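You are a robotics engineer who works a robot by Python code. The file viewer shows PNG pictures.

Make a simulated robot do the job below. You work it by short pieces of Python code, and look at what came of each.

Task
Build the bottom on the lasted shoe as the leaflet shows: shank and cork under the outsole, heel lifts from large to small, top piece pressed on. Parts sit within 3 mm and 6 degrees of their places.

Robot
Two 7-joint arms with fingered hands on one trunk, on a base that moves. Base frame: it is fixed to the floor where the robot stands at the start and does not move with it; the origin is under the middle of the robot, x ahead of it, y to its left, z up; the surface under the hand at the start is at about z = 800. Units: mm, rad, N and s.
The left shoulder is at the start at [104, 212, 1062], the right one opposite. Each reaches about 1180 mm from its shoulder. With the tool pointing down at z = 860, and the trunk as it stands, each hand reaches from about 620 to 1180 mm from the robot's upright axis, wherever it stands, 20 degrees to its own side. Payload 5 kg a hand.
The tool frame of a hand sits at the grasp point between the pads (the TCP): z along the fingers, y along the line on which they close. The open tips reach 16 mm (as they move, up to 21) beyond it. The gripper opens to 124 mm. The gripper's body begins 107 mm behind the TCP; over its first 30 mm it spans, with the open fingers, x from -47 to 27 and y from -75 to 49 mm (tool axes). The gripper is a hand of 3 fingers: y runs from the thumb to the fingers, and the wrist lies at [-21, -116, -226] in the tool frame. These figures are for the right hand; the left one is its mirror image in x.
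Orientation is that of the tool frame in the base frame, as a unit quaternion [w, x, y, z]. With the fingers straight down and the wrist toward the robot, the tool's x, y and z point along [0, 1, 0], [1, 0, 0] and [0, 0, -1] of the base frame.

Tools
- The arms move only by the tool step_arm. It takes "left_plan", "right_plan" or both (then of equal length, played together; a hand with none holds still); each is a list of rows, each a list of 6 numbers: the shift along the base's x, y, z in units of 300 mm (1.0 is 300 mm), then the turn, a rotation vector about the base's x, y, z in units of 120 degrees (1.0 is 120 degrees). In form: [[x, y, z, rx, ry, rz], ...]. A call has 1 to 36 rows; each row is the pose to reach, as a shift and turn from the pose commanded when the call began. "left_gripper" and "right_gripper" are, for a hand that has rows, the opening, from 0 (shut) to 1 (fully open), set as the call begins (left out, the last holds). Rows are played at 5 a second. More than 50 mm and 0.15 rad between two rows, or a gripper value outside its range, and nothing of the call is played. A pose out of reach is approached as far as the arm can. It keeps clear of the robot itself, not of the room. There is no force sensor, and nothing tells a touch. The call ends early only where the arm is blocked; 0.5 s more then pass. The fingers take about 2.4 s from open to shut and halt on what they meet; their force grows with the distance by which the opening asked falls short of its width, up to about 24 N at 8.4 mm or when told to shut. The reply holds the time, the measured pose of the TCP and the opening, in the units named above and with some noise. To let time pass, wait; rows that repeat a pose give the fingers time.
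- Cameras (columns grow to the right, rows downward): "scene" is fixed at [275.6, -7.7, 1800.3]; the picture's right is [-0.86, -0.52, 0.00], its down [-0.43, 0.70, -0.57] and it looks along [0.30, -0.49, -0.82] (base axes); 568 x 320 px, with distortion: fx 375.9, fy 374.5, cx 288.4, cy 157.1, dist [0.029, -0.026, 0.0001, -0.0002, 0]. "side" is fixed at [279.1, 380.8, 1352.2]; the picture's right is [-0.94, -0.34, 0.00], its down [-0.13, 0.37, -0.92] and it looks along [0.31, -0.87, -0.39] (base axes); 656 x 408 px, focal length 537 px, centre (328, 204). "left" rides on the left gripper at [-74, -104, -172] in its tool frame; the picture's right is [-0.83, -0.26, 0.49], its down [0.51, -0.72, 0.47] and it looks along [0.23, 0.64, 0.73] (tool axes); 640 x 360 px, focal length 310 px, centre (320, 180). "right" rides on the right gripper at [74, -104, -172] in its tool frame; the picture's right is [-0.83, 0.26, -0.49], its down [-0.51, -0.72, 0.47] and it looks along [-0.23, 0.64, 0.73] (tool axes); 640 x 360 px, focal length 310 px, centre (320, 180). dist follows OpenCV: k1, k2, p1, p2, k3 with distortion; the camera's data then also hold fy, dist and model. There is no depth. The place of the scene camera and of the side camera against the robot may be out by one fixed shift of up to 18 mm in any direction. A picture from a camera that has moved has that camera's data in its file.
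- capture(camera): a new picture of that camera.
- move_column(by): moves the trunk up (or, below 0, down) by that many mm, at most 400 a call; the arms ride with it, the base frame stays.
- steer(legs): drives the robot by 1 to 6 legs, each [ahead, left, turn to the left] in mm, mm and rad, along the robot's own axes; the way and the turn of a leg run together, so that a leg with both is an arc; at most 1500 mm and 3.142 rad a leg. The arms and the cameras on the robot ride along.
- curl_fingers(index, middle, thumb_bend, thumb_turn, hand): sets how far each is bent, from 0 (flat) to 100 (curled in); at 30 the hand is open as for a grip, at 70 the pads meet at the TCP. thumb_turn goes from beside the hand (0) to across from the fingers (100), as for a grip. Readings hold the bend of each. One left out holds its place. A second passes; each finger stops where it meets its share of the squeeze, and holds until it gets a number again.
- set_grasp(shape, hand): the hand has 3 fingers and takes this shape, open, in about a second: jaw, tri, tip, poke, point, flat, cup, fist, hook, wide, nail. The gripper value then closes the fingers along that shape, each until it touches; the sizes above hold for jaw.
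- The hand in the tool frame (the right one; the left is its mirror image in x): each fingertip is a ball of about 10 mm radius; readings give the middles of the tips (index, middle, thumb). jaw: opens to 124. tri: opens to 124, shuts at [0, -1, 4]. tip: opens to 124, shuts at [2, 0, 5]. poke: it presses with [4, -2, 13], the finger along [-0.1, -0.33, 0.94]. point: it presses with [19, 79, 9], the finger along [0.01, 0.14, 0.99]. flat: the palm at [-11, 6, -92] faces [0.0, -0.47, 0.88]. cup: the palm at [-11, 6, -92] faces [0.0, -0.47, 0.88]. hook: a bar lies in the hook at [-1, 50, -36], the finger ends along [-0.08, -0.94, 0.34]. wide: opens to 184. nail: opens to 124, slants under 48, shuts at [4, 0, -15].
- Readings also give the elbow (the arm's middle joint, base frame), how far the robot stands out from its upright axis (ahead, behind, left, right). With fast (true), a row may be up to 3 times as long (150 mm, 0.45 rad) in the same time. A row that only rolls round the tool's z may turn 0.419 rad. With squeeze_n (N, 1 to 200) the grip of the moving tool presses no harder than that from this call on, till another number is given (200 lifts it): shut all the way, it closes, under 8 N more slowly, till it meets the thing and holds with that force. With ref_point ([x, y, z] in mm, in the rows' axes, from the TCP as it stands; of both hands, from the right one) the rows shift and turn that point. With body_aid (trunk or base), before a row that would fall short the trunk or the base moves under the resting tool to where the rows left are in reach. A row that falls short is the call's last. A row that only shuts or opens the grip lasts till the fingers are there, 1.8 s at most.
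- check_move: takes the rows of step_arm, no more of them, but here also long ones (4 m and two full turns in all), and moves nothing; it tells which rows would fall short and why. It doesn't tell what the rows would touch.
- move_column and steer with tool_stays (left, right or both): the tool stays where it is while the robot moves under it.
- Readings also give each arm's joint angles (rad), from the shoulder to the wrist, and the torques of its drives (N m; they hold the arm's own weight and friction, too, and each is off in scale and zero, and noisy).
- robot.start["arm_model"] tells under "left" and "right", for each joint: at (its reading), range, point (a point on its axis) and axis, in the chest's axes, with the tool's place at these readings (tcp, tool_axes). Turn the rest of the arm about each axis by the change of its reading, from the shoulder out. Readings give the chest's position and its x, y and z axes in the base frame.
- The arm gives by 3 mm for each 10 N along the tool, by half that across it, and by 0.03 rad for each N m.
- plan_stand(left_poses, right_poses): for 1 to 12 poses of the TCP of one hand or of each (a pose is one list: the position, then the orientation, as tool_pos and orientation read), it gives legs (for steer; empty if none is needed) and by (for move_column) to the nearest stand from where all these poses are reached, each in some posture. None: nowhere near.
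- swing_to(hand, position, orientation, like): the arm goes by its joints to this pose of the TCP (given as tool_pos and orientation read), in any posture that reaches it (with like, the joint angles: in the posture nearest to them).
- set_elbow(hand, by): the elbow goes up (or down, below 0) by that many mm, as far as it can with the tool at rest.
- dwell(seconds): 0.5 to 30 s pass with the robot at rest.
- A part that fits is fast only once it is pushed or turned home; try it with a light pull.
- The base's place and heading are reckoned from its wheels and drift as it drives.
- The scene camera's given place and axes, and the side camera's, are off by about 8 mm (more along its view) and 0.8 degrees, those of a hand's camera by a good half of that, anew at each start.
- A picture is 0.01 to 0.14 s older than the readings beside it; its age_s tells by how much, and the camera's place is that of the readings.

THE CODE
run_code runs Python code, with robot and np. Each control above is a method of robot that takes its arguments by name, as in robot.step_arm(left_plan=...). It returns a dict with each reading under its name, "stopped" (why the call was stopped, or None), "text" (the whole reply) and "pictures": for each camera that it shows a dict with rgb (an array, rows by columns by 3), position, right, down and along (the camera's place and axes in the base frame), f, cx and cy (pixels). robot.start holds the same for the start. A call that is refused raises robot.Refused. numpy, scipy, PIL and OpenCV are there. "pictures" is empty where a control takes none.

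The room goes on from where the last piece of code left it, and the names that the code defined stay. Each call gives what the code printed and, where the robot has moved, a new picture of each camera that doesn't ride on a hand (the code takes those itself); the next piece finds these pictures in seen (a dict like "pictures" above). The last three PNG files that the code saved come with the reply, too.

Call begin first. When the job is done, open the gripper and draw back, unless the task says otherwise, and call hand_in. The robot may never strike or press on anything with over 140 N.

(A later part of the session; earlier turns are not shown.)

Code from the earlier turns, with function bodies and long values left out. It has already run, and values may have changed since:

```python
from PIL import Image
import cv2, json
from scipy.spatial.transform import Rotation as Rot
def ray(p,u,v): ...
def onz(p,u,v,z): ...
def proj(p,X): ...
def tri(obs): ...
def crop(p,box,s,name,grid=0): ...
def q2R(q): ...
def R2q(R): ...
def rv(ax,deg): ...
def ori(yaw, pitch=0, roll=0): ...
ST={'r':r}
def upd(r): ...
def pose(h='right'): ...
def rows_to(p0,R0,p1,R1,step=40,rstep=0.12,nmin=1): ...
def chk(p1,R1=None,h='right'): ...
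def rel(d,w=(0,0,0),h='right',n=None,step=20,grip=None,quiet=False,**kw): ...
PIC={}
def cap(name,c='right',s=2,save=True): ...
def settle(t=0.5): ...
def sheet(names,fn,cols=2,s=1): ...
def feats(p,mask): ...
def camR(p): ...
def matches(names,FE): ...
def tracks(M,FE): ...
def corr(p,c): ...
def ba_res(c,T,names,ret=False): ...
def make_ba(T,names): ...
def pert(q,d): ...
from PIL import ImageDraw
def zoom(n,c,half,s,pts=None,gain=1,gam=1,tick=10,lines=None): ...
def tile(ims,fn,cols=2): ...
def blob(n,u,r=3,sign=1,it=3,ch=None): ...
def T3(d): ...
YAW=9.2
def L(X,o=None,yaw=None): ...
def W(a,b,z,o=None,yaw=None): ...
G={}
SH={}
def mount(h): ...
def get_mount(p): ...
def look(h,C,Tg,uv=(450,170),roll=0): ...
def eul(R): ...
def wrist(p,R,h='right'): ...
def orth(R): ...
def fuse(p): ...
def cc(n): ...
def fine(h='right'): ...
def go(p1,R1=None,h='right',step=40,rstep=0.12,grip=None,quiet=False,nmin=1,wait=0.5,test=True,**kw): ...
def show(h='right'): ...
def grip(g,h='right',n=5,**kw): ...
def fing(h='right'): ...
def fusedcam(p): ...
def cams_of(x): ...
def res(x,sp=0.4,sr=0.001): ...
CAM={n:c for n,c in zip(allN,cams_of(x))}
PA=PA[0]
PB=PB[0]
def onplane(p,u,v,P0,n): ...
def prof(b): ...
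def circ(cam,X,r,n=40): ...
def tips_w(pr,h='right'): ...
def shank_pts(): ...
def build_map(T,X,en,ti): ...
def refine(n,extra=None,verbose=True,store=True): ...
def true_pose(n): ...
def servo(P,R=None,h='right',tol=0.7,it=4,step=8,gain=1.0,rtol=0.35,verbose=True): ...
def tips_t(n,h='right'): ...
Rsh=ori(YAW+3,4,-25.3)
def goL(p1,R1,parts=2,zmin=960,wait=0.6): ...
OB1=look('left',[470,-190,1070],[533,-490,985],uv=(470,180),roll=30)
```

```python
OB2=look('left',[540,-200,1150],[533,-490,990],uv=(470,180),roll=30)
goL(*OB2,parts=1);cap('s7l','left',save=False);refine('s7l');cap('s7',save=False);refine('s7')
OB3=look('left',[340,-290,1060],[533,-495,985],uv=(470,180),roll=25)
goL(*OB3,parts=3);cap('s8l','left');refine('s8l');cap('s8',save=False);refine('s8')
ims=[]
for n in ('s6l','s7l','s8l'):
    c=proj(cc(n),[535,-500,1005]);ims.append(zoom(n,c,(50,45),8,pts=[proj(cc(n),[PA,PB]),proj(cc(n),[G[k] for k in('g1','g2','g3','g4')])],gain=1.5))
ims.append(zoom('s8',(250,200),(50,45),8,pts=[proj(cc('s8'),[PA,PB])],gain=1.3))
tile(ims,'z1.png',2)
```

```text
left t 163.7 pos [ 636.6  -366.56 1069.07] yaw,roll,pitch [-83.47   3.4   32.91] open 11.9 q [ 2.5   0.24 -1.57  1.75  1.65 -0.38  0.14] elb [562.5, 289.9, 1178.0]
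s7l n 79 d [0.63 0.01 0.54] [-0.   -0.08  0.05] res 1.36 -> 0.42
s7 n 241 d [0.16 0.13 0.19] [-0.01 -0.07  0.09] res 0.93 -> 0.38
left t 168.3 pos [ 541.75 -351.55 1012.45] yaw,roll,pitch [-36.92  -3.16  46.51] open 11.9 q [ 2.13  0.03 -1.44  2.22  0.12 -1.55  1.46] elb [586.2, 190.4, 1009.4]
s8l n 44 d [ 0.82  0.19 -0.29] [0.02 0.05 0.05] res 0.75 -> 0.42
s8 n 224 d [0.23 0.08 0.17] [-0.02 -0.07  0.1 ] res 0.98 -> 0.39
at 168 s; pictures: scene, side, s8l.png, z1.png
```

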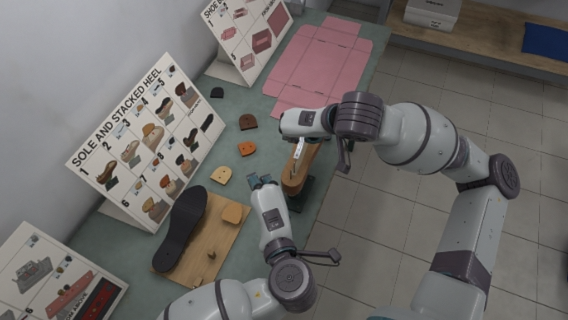

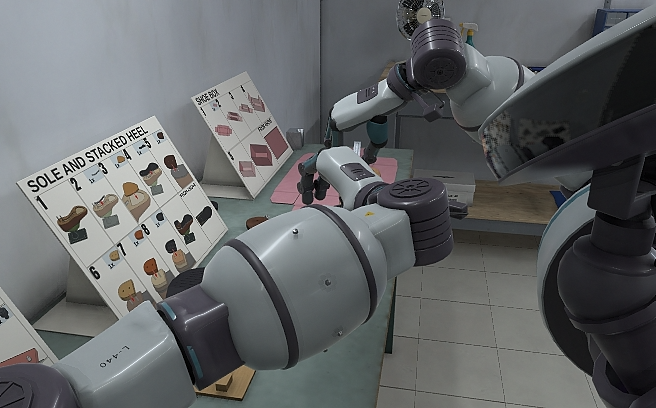

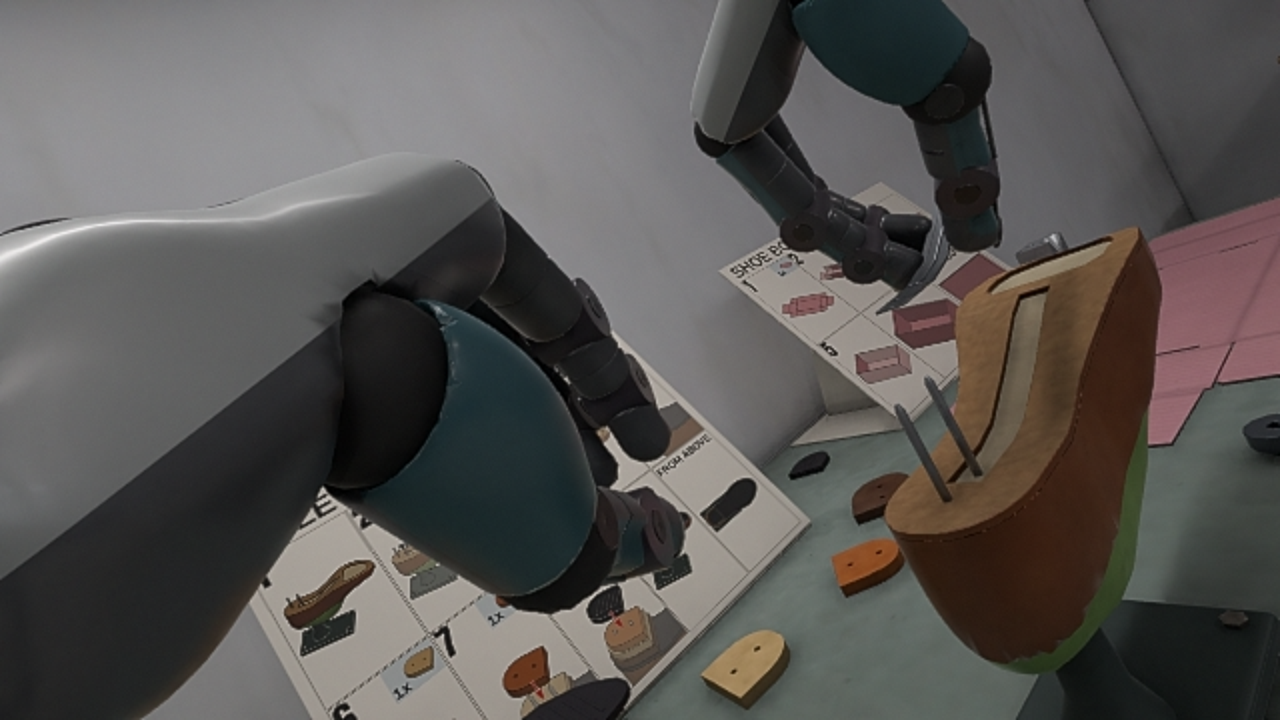

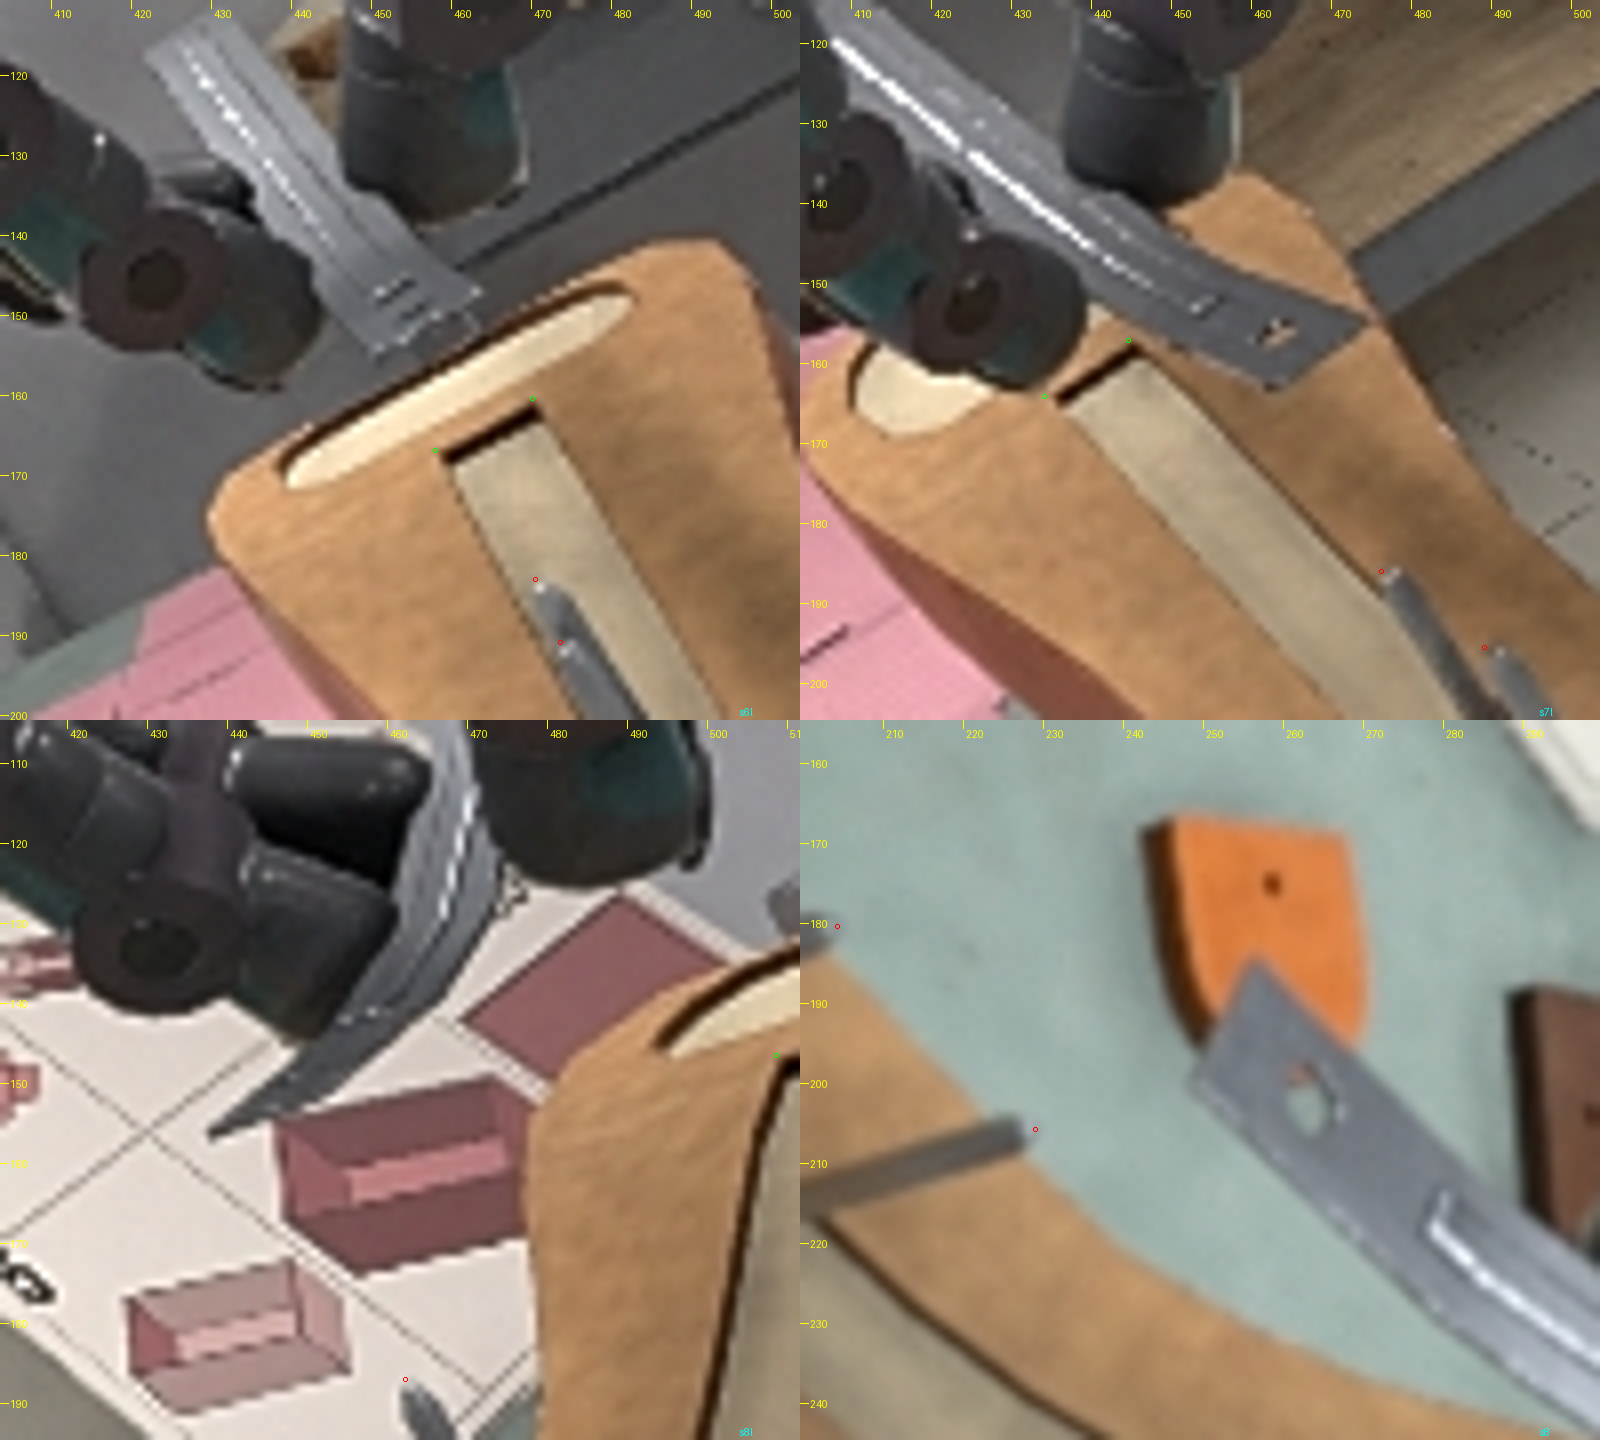

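```python
pb=T3({'s6l':(471.2,183.8),'s7l':(477.6,186.6),'s8':(228,206),'s8l':(462.6,188.2)});print('pinB',pb,L(pb[0]))
pa=T3({'s6l':(474.1,191.8),'s7l':(490.8,196.2),'s8':(203,180.6)});print('pinA',pa,L(pa[0]))
hh=T3({'s8':(263.2,202),'s7l':(463,155.7),'s6l':(454.8,149.4)});print('hole',hh,L(hh[0]))
h1=T3({'s8':(248.2,199.5),'s7l':(474.6,154.8),'s6l':(463.8,147)});print('h1',h1,L(h1[0]))
h2=T3({'s8':(256.4,184),'s7l':(463.2,163.3),'s6l':(450.5,155),'s8l':(437.5,156.3)});print('h2',h2,L(h2[0]))
ims=[]
for n in ('s6l','s7l','s8l'):
    c=proj(cc(n),W(0,-100,1048));ims.append(zoom(n,c,(25,25),10,gain=1.7,tick=5))
tile(ims,'z1.png',3)
```

```text
pinB (array([ 531.03, -477.17,  980.12]), [0.13, 0.37, 0.29, 0.14]) [ -0.3    0.48 980.12]
pinA (array([ 527.22, -453.45,  979.96]), [0.36, 0.47, 0.22]) [ -0.26  24.51 979.96]
hole (array([ 527.21, -480.01, 1013.75]), [0.11, 0.41, 0.44]) [  -4.51   -1.71 1013.75]
h1 (array([ 518.9 , -471.81, 1013.14]), [0.13, 0.32, 0.22]) [ -11.41    7.71 1013.14]
h2 (array([ 530.83, -468.98, 1013.13]), [0.58, 0.67, 0.06, 0.29]) [   0.82    8.6  1013.13]
at 168 s; pictures: z1.png
```

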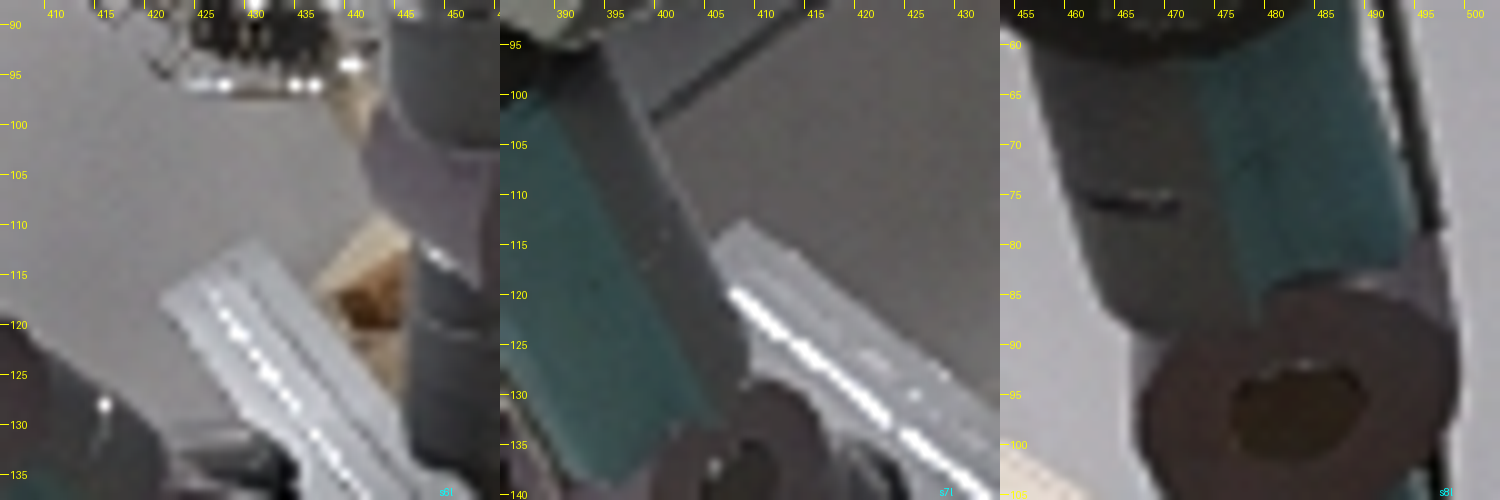

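```python
t1=T3({'s6l':(430.8,111.3),'s7l':(409,112.2)});print(t1,L(t1[0]),np.linalg.norm(t1[0]-h1[0]),np.linalg.norm(SH['t1']-SH['h1']))
def on_sphere(cam,u,C,r,far=True):
    o,d=ray(cam,*u);b=d@(o-C);c=(o-C)@(o-C)-r*r;s_=np.sqrt(b*b-c);return o+d*(-b+(s_ if far else -s_))
Ls=np.linalg.norm((SH['t1']+SH['t2'])/2-SH['hole']);print(Ls)
toe=on_sphere(cc('s6l'),((421.3+430.8)/2,(117.3+111.3)/2),hh[0],Ls);print(L(toe),L(toe)-L(hh[0]))
gm=(G['g3']+G['g4'])/2;print('groove',L(gm),L((G['g1']+G['g2'])/2))
for n,us in {'s6l':[(458.4,167.2),(470.6,160.7)],'s7l':[(435.2,164.2),(445.4,157.4)]}.items(): pass
print(L(T3({'s6l':(458.4,167.2),'s7l':(435.2,164.2),'s8':(308.6,284.7)})[0]),L(T3({'s6l':(470.6,160.7),'s7l':(445.4,157.4),'s8':(304.6,301.2)})[0]))
```

```text
(array([ 547.03, -582.81, 1050.09]), [0.69, 0.69]) [  -1.39 -106.36 1050.09] 120.31971368877542 122.57122116358092
111.599723107225
[   5.4  -106.91 1049.66] [   9.92 -105.2    35.91]
groove [  -0.25 -107.7   974.84] [  0.22  11.13 937.15]
[   6.83 -105.74  974.75] [  -8.11 -106.65  974.64]
at 168 s; pictures: none, as the robot has not moved
```

```python
PB=pb[0].copy();PA=pa[0].copy()
tp,tR=true_pose('s8');hole_t=tR.T@(hh[0]-tp);toe_t=tR.T@(toe-tp);print(hole_t,toe_t,tp-fuse(PIC['s8'])[0])
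OB=look('left',[495,-200,1130],[533,-490,975],uv=(470,180),roll=30)
goL(*OB,parts=3)
Rt1=rv([0,0,1],-5.5)@tR
Pt=PB+[0,0,9]-Rt1@hole_t
go(Pt+[0,0,8],Rt1,step=10,rstep=0.04,quiet=True)
servo(Pt,Rt1,it=3)
def view(n,ctrR,ctrL,ptsW,half=(45,40),s=9,gain=1.4,extraR=None,lines=None):
    cap(n,save=False);cap(n+'l','left',save=False);refine(n);refine(n+'l')
    ims=[]
    for m,c in ((n,ctrR),(n+'l',ctrL)):
        P_=ptsW() if callable(ptsW) else ptsW
        ims.append(zoom(m,proj(cc(m),c),half,s,pts=[proj(cc(m),g) for g in P_],gain=gain,lines=[proj(cc(m),l) for l in (lines() if lines else [])]))
    tile(ims,'z1.png',2)
def held(n,X): 
    t,R=true_pose(n);return t+np.array(X)@R.T
view('s9',PB,PB+[0,0,15],lambda:[[PA,PB],held('s9',[hole_t,toe_t])])
print(L(held('s9',hole_t)),L(held('s9',toe_t)))
```

```text
[51.14 -2.84 -9.35] [-59.67   0.38   3.51] [0.56 0.29 0.37]
left t 171.6 pos [ 620.28 -355.56 1052.26] yaw,roll,pitch [-74.19   3.28  34.31] open 11.9 q [ 2.44  0.27 -1.52  1.9   1.02 -0.51  0.76] elb [567.2, 301.6, 1150.6]
 err [-0.14  0.85 -8.01] [-0.17 -0.07 -0.1 ]
 err [ 0.1  -0.35 -0.22] [-0.09 -0.01 -0.12]
s9 n 185 d [ 0.37 -0.44  0.02] [ 0.03 -0.01 -0.05] res 0.67 -> 0.41
s9l n 84 d [ 0.72 -0.92 -0.94] [0.01 0.03 0.02] res 0.93 -> 0.38
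[  0.1   -0.13 989.41] [   0.02 -105.87 1025.09]
at 174 s; pictures: scene, side, z1.png
```

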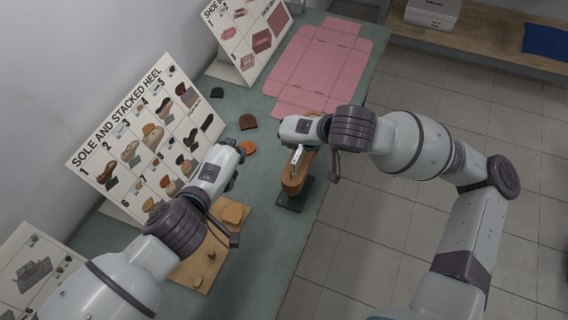

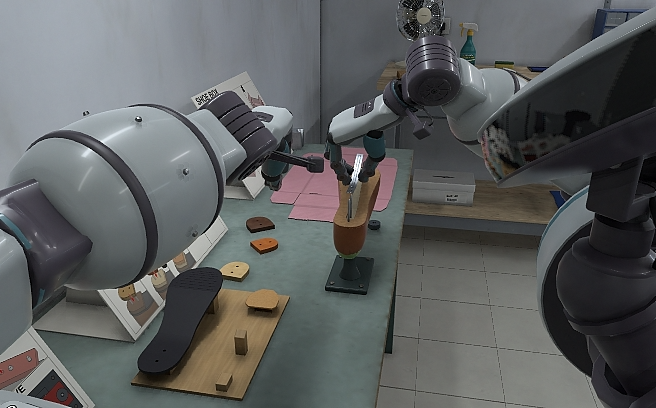

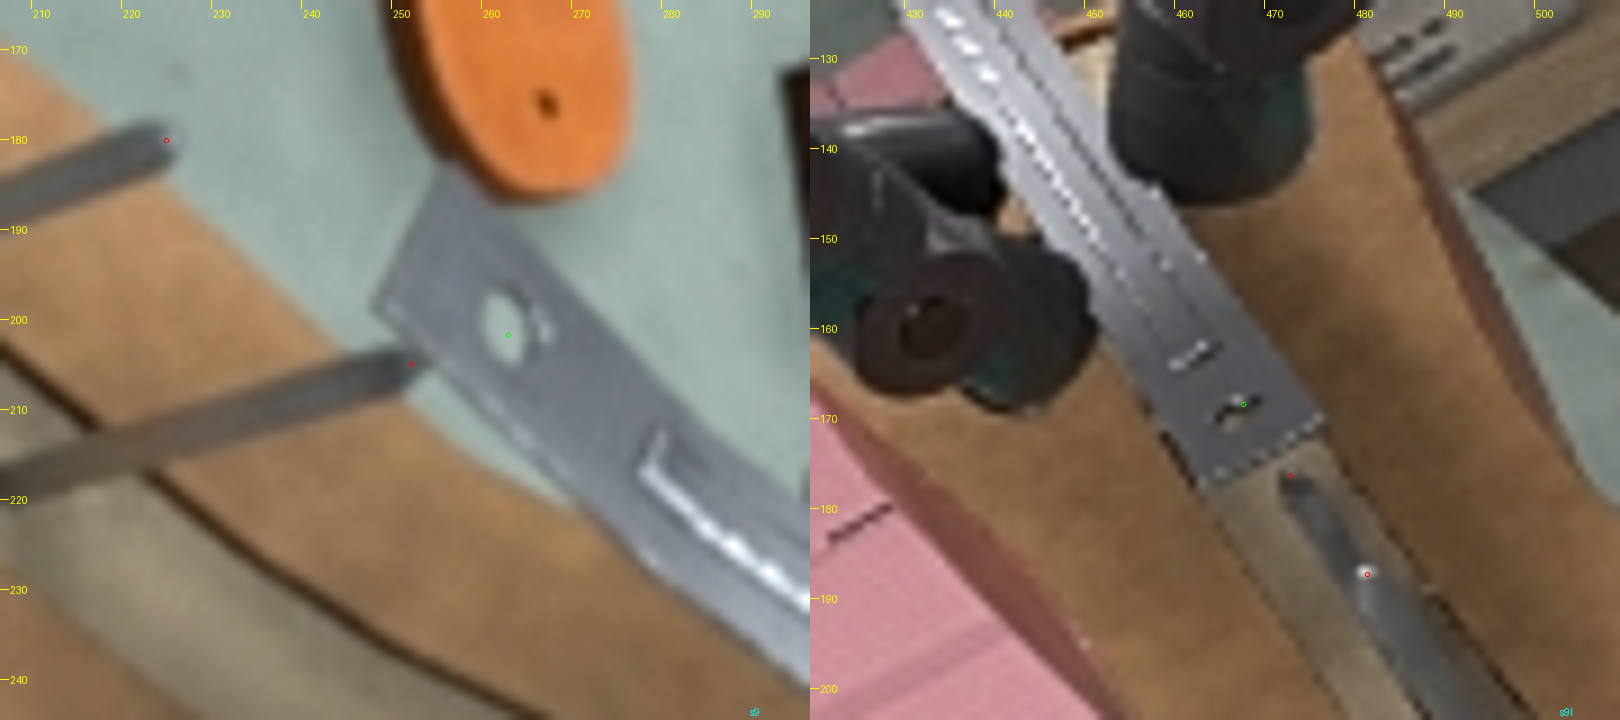

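```python
rel([0,0,-15],step=2.5,quiet=True);settle(0.5);show()
view('s10',PB,PB+[0,0,0],lambda:[[PA,PB],held('s10',[hole_t,toe_t])])
print(L(held('s10',hole_t)),L(held('s10',toe_t)))
```

```text
right t 176.6 pos [ 539.14 -524.9   990.06] yaw,roll,pitch [  6.92 -25.2    4.08] open 5.7 q [ 0.26  1.32  0.95  2.37  1.13 -1.6   0.21] elb [90.3, -684.5, 961.2]
s10 n 175 d [ 0.32 -0.   -0.77] [ 0.02  0.1  -0.01] res 1.13 -> 0.4
s10l n 86 d [ 0.7  -0.83 -0.96] [0.   0.03 0.01] res 0.91 -> 0.37
[ -1.04   1.84 975.54] [  -1.09 -103.88 1011.26]
at 177 s; pictures: scene, side, z1.png
```

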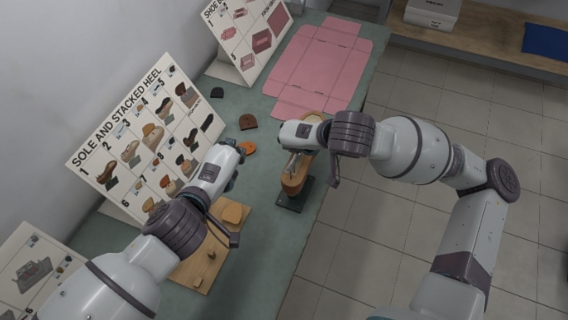

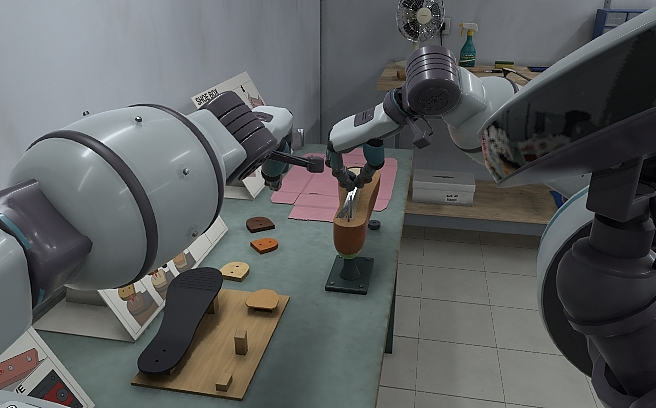

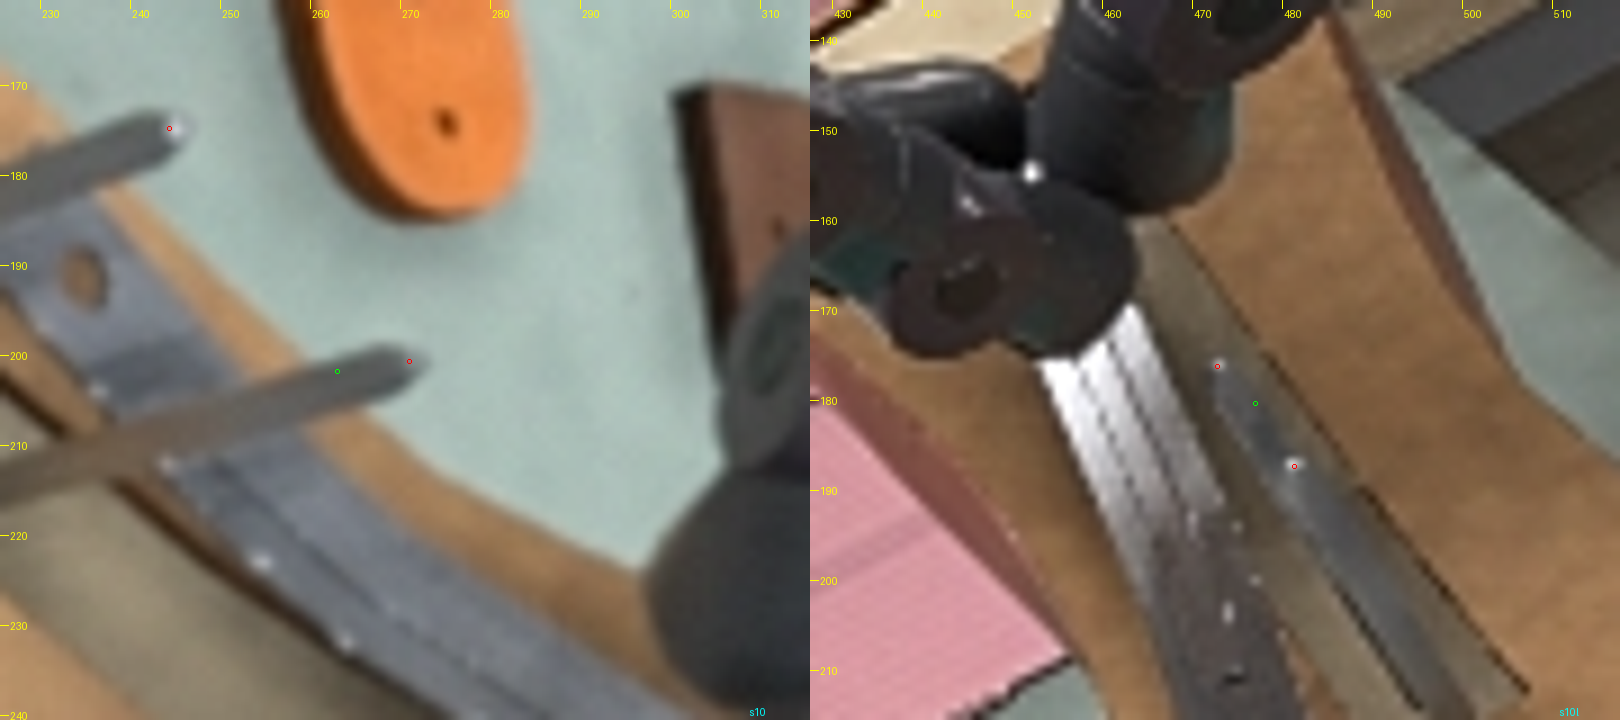

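```python
fing()
rel([0,0,45],step=15,quiet=True);settle(0.5);show()
cap('s11');cap('s11l','left');refine('s11');refine('s11l')
```

```text
open 5.7 bend [71.0, 71.0, 67.0, 100.0] tips [[11.5, 7.0, 4.6], [-13.2, 8.2, 3.4], [0.8, -7.6, 1.2]]
right t 178.2 pos [ 540.12 -524.21 1034.68] yaw,roll,pitch [  6.98 -25.14   3.92] open 0.0 q [ 0.31  1.39  0.98  2.32  1.21 -1.64  0.21] elb [102.6, -688.1, 991.2]
s11 n 199 d [-0.03 -0.36  0.09] [-0.   -0.02 -0.03] res 0.56 -> 0.37
s11l n 83 d [ 0.72 -0.9  -0.94] [0.   0.03 0.02] res 0.92 -> 0.35
at 178 s; pictures: scene, side, s11.png, s11l.png
```

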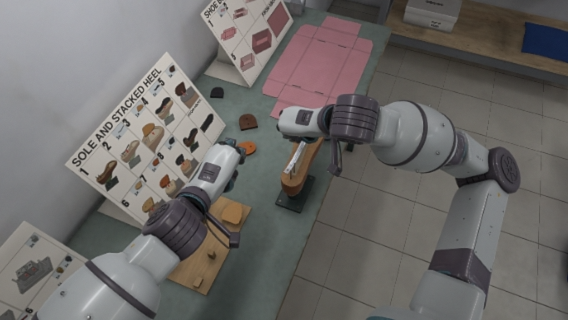

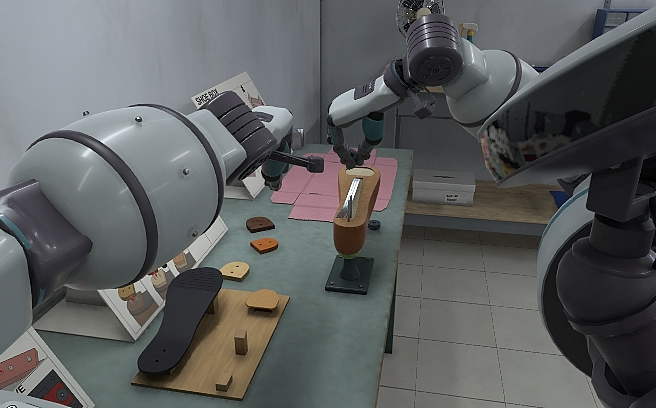

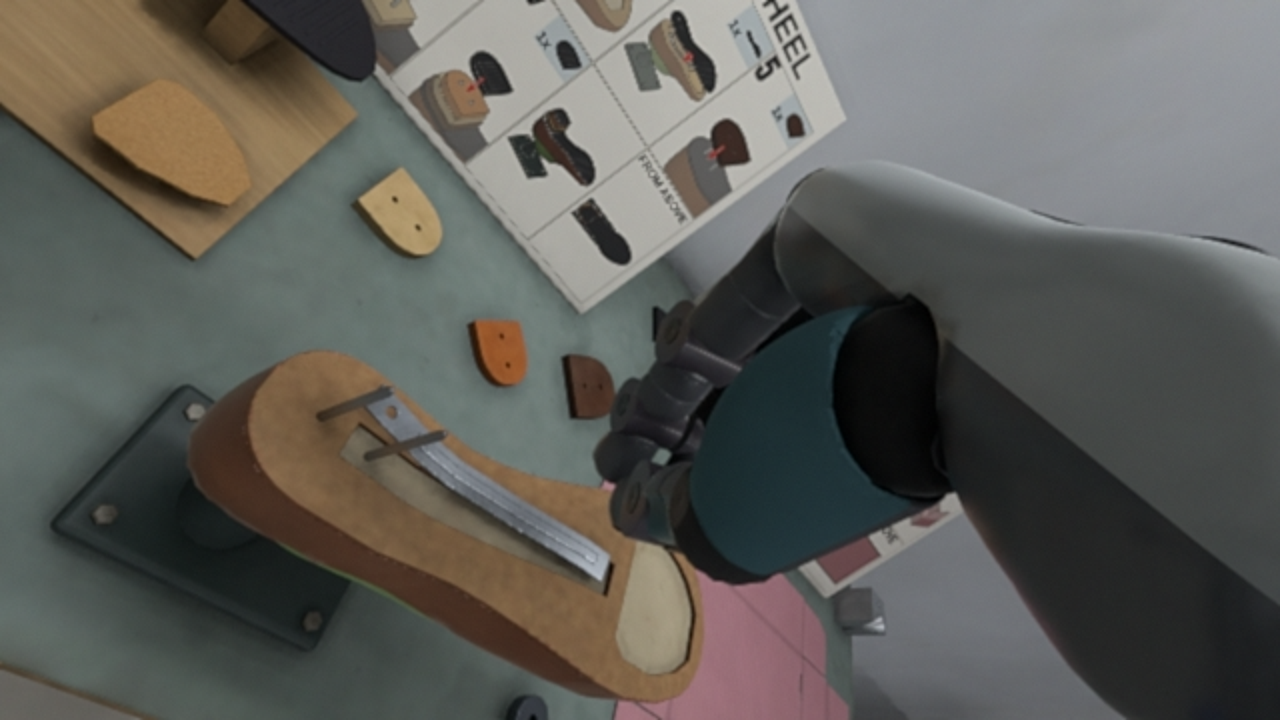

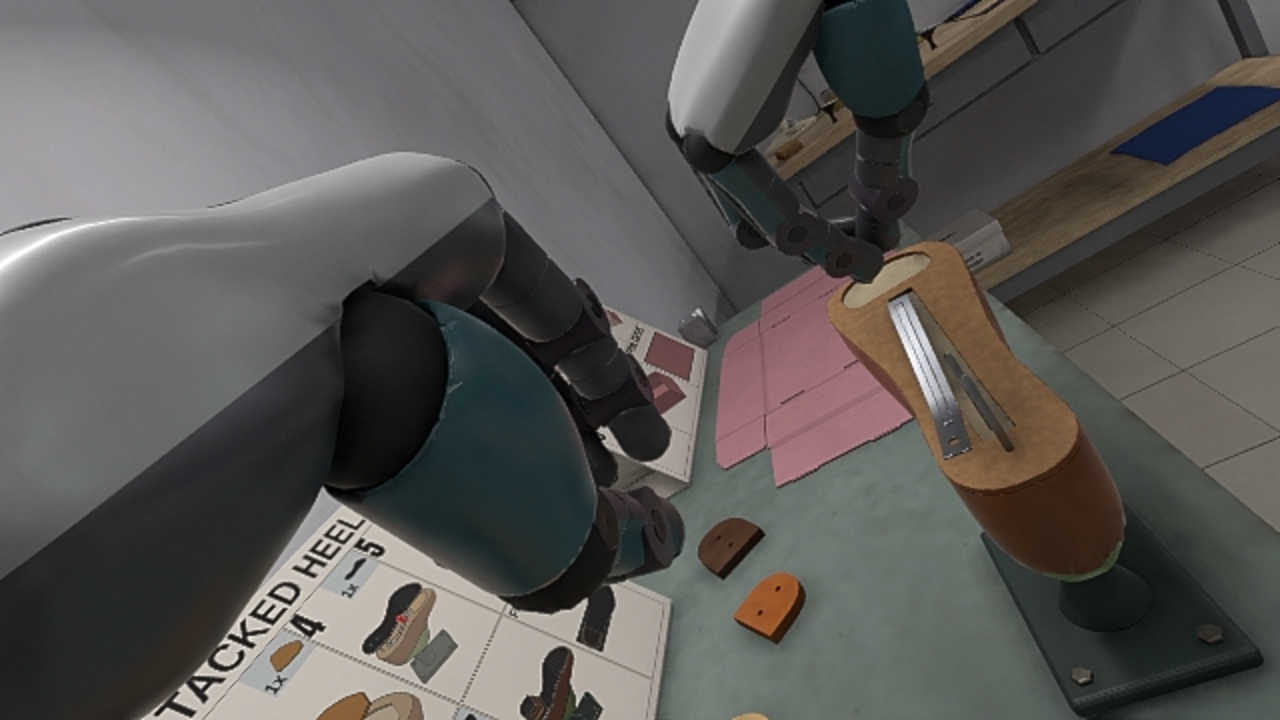

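```python
def tpose(h='right'):
    n='_'+h;cap(n,h,save=False);refine(n,verbose=False);r_=true_pose(n);CAM.pop(n);return r_
rel([0,0,15],quiet=True);settle(0.5)
p0,R0=tpose();c=np.zeros(3);f0=fine()[0]
seq=[(0,0,-3)]*6+[(1,0,0)]*3+[(-1,0,0)]*3+[(0,1,0)]*3+[(0,-1,0)]*3+[(0,0,-1)]*3
for d in seq:
    rel(d,quiet=True);t0=ST['r']['time_s'];settle(0.5);c+=d
    p1,R1=tpose();print(d,'err',p1-p0-c,'read err',fine()[0]-f0-c,'rot',np.degrees(Rot.from_matrix(R1@R0.T).as_rotvec()),ST['r']['chest position'],ST['r']['right_elbow'])
```

```text
(0, 0, -3) err [ 0.22 -0.73 -0.7 ] read err [ 0.24 -1.85 -0.17] rot [0.1  0.03 0.08] [91.7, -0.3, 1064.1] [110.5, -689.0, 999.6]
(0, 0, -3) err [-0.08  0.26  0.53] read err [-0.24  0.31  0.76] rot [ 0.01  0.04 -0.03] [91.7, -0.3, 1064.1] [110.2, -686.2, 997.1]
(0, 0, -3) err [ 0.47 -1.06  0.08] read err [-0.15 -0.49 -0.13] rot [ 0.03 -0.01  0.02] [91.7, -0.3, 1064.1] [108.8, -688.9, 997.5]
(0, 0, -3) err [ 0.39 -1.27  0.09] read err [ 0.23 -1.48  0.04] rot [0.09 0.   0.04] [91.7, -0.3, 1064.1] [107.8, -687.2, 996.8]
(0, 0, -3) err [ 0.88 -1.13 -0.1 ] read err [ 1.19 -2.29 -0.17] rot [ 0.01  0.04 -0.01] [91.7, -0.3, 1064.1] [105.0, -685.1, 990.8]
(0, 0, -3) err [ 0.62 -1.34 -0.14] read err [ 0.93 -2.59 -0.33] rot [0.05 0.03 0.01] [91.7, -0.3, 1064.1] [105.8, -688.4, 991.9]
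(1, 0, 0) err [-0.33 -1.45 -0.19] read err [-0.17 -2.59 -0.33] rot [0.06 0.02 0.03] [91.7, -0.3, 1064.1] [105.8, -688.4, 991.9]
(1, 0, 0) err [-0.43 -0.97 -0.39] read err [-0.71 -1.57 -0.15] rot [0.07 0.   0.03] [91.7, -0.3, 1064.1] [105.1, -685.1, 991.1]
(1, 0, 0) err [ 0.6  -0.6  -0.06] read err [ 0.13 -1.68  0.05] rot [0.03 0.02 0.01] [91.7, -0.3, 1064.1] [106.7, -687.8, 992.0]
(-1, 0, 0) err [ 0.93 -1.03 -0.21] read err [-0.08 -0.81 -0.82] rot [ 0.04 -0.   -0.01] [91.7, -0.3, 1064.1] [106.6, -687.9, 992.5]
(-1, 0, 0) err [ 2.   -1.12 -0.3 ] read err [ 0.92 -0.81 -0.83] rot [ 0.04  0.   -0.  ] [91.7, -0.3, 1064.1] [106.6, -687.9, 992.5]
(-1, 0, 0) err [ 0.45 -1.43 -1.32] read err [-0.17 -2.62 -1.75] rot [ 0.05 -0.01  0.01] [89.2, -0.2, 1069.0] [101.8, -689.1, 989.7]
(0, 1, 0) err [ 0.08 -1.77 -1.46] read err [ 0.28 -2.98 -1.38] rot [ 0.08 -0.02  0.03] [88.9, 0.0, 1069.5] [101.8, -689.1, 989.7]
(0, 1, 0) err [ 0.49 -1.31 -0.87] read err [ 0.69 -1.49 -0.7 ] rot [0.06 0.05 0.03] [88.9, 0.0, 1069.5] [103.5, -685.4, 992.3]
(0, 1, 0) err [ 0.12 -1.24 -1.24] read err [ 0.43 -2.02 -1.34] rot [ 0.03 -0.    0.  ] [88.9, 0.0, 1069.5] [103.5, -685.4, 992.3]
(0, -1, 0) err [ 0.02 -0.1  -1.19] read err [ 0.43 -1.02 -1.35] rot [ 0.02  0.01 -0.02] [88.9, 0.0, 1069.5] [103.5, -685.4, 992.3]
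(0, -1, 0) err [-0.54 -0.6  -1.05] read err [-0.59 -0.7  -0.71] rot [ 0.06  0.02 -0.  ] [89.0, 0.0, 1069.5] [101.5, -687.4, 990.5]
(0, -1, 0) err [-0.81 -1.04 -0.93] read err [-0.85 -1.03 -0.89] rot [ 0.05  0.04 -0.01] [88.9, 0.0, 1069.5] [100.5, -686.2, 990.5]
(0, 0, -1) err [-0.76 -1.09 -1.14] read err [-0.87 -0.83 -1.35] rot [0.06 0.02 0.01] [88.9, 0.0, 1069.5] [100.5, -686.2, 990.5]
(0, 0, -1) err [-0.38  0.26 -0.4 ] read err [ 0.09  0.14 -0.13] rot [ 0.05 -0.01  0.01] [89.0, 0.0, 1069.5] [100.8, -686.0, 988.1]
(0, 0, -1) err [-0.33 -0.61 -0.68] read err [-1.05 -1.06 -0.49] rot [ 0.04 -0.02 -0.  ] [88.9, 0.0, 1069.5] [100.8, -691.2, 987.9]
at 200 s; pictures: scene, side
```

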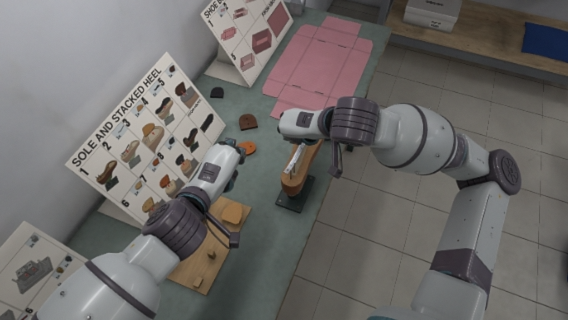

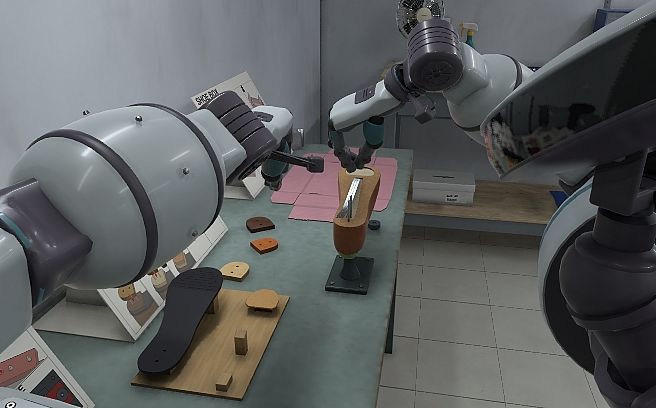

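```python
cap('s12',save=False);refine('s12');cap('s12l','left',save=False);refine('s12l')
tile([zoom('s11',(243,245),(70,58),8,gain=1.3,pts=[proj(cc('s11'),[PA,PB])]),zoom('s12l',(472,188),(45,58),8,gain=1.3,pts=[proj(cc('s12l'),[PA,PB])])],'z1.png',2)
# nail tips in the tool frame from the earlier left pictures
for nm,nr,ui,ut in [('nail28','nailr28',(432,177.5),(472.5,155.3)),('nail20','nailr20',(436.6,174.5),(467.8,158)),('nail10','nailr10',(443,171.5),(462,160.7))]:
    t,R=fuse(PIC[nr]);f=np.array(PIC[nr]['read']['right_fingertips'])
    print(nm,f[0],R.T@(onplane(cc(nm),*ui,t+R@f[0],R[:,0])-t),f[2],R.T@(onplane(cc(nm),*ut,t+R@f[2],R[:,0])-t))
def toolview(nm,nr,xp=4.5,s=10,rng=((-45,45),(-40,10))):
    t,R=fuse(PIC[nr]);ys=np.arange(*rng[0],1/s);zs=np.arange(*rng[1],1/s);Y,Z=np.meshgrid(ys,zs)
    P=t+np.stack([np.full_like(Y,xp),Y,Z],-1)@R.T;uv=proj(cc(nm),P).astype(np.float32)
    im=Image.fromarray(np.clip(cv2.remap(PIC[nm]['rgb'],uv[...,0],uv[...,1],cv2.INTER_CUBIC)*1.9,0,255).astype(np.uint8));d=ImageDraw.Draw(im)
    for y in range(-40,41,10): d.line([((y-rng[0][0])*s,0),((y-rng[0][0])*s,im.height)],fill=(255,255,0) if y==0 else (90,90,0));d.text(((y-rng[0][0])*s+2,2),str(y),fill=(255,255,0))
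    for z in range(-30,10,10): d.line([(0,(z-rng[1][0])*s),(im.width,(z-rng[1][0])*s)],fill=(90,90,0));d.text((2,(z-rng[1][0])*s+2),str(z),fill=(255,255,0))
    return im
tile([toolview('nail28','nailr28'),toolview('nail20','nailr20'),toolview('nail10','nailr10'),toolview('nail0','nailr0')],'z2.png',2)
```

```text
s12 n 192 d [ 0.29 -0.19 -0.05] [-0.02  0.01  0.06] res 0.46 -> 0.39
s12l n 102 d [ 0.57 -0.92 -0.82] [-0.03  0.03 -0.  ] res 0.92 -> 0.37
nail28 [  4.7  26.7 -14.4] [ 4.7  20.66 -4.18] [  2.7 -28.3 -17.1] [  2.7  -21.12  -4.99]
nail20 [  6.   23.2 -14.7] [ 6.   15.15 -4.81] [  2.6 -22.9 -16.5] [  2.6  -16.44  -4.78]
nail10 [  6.   16.2 -14.4] [ 6.    8.53 -4.53] [  3.2 -17.1 -17.3] [  3.2  -10.93  -5.09]
at 200 s; pictures: z2.png
```

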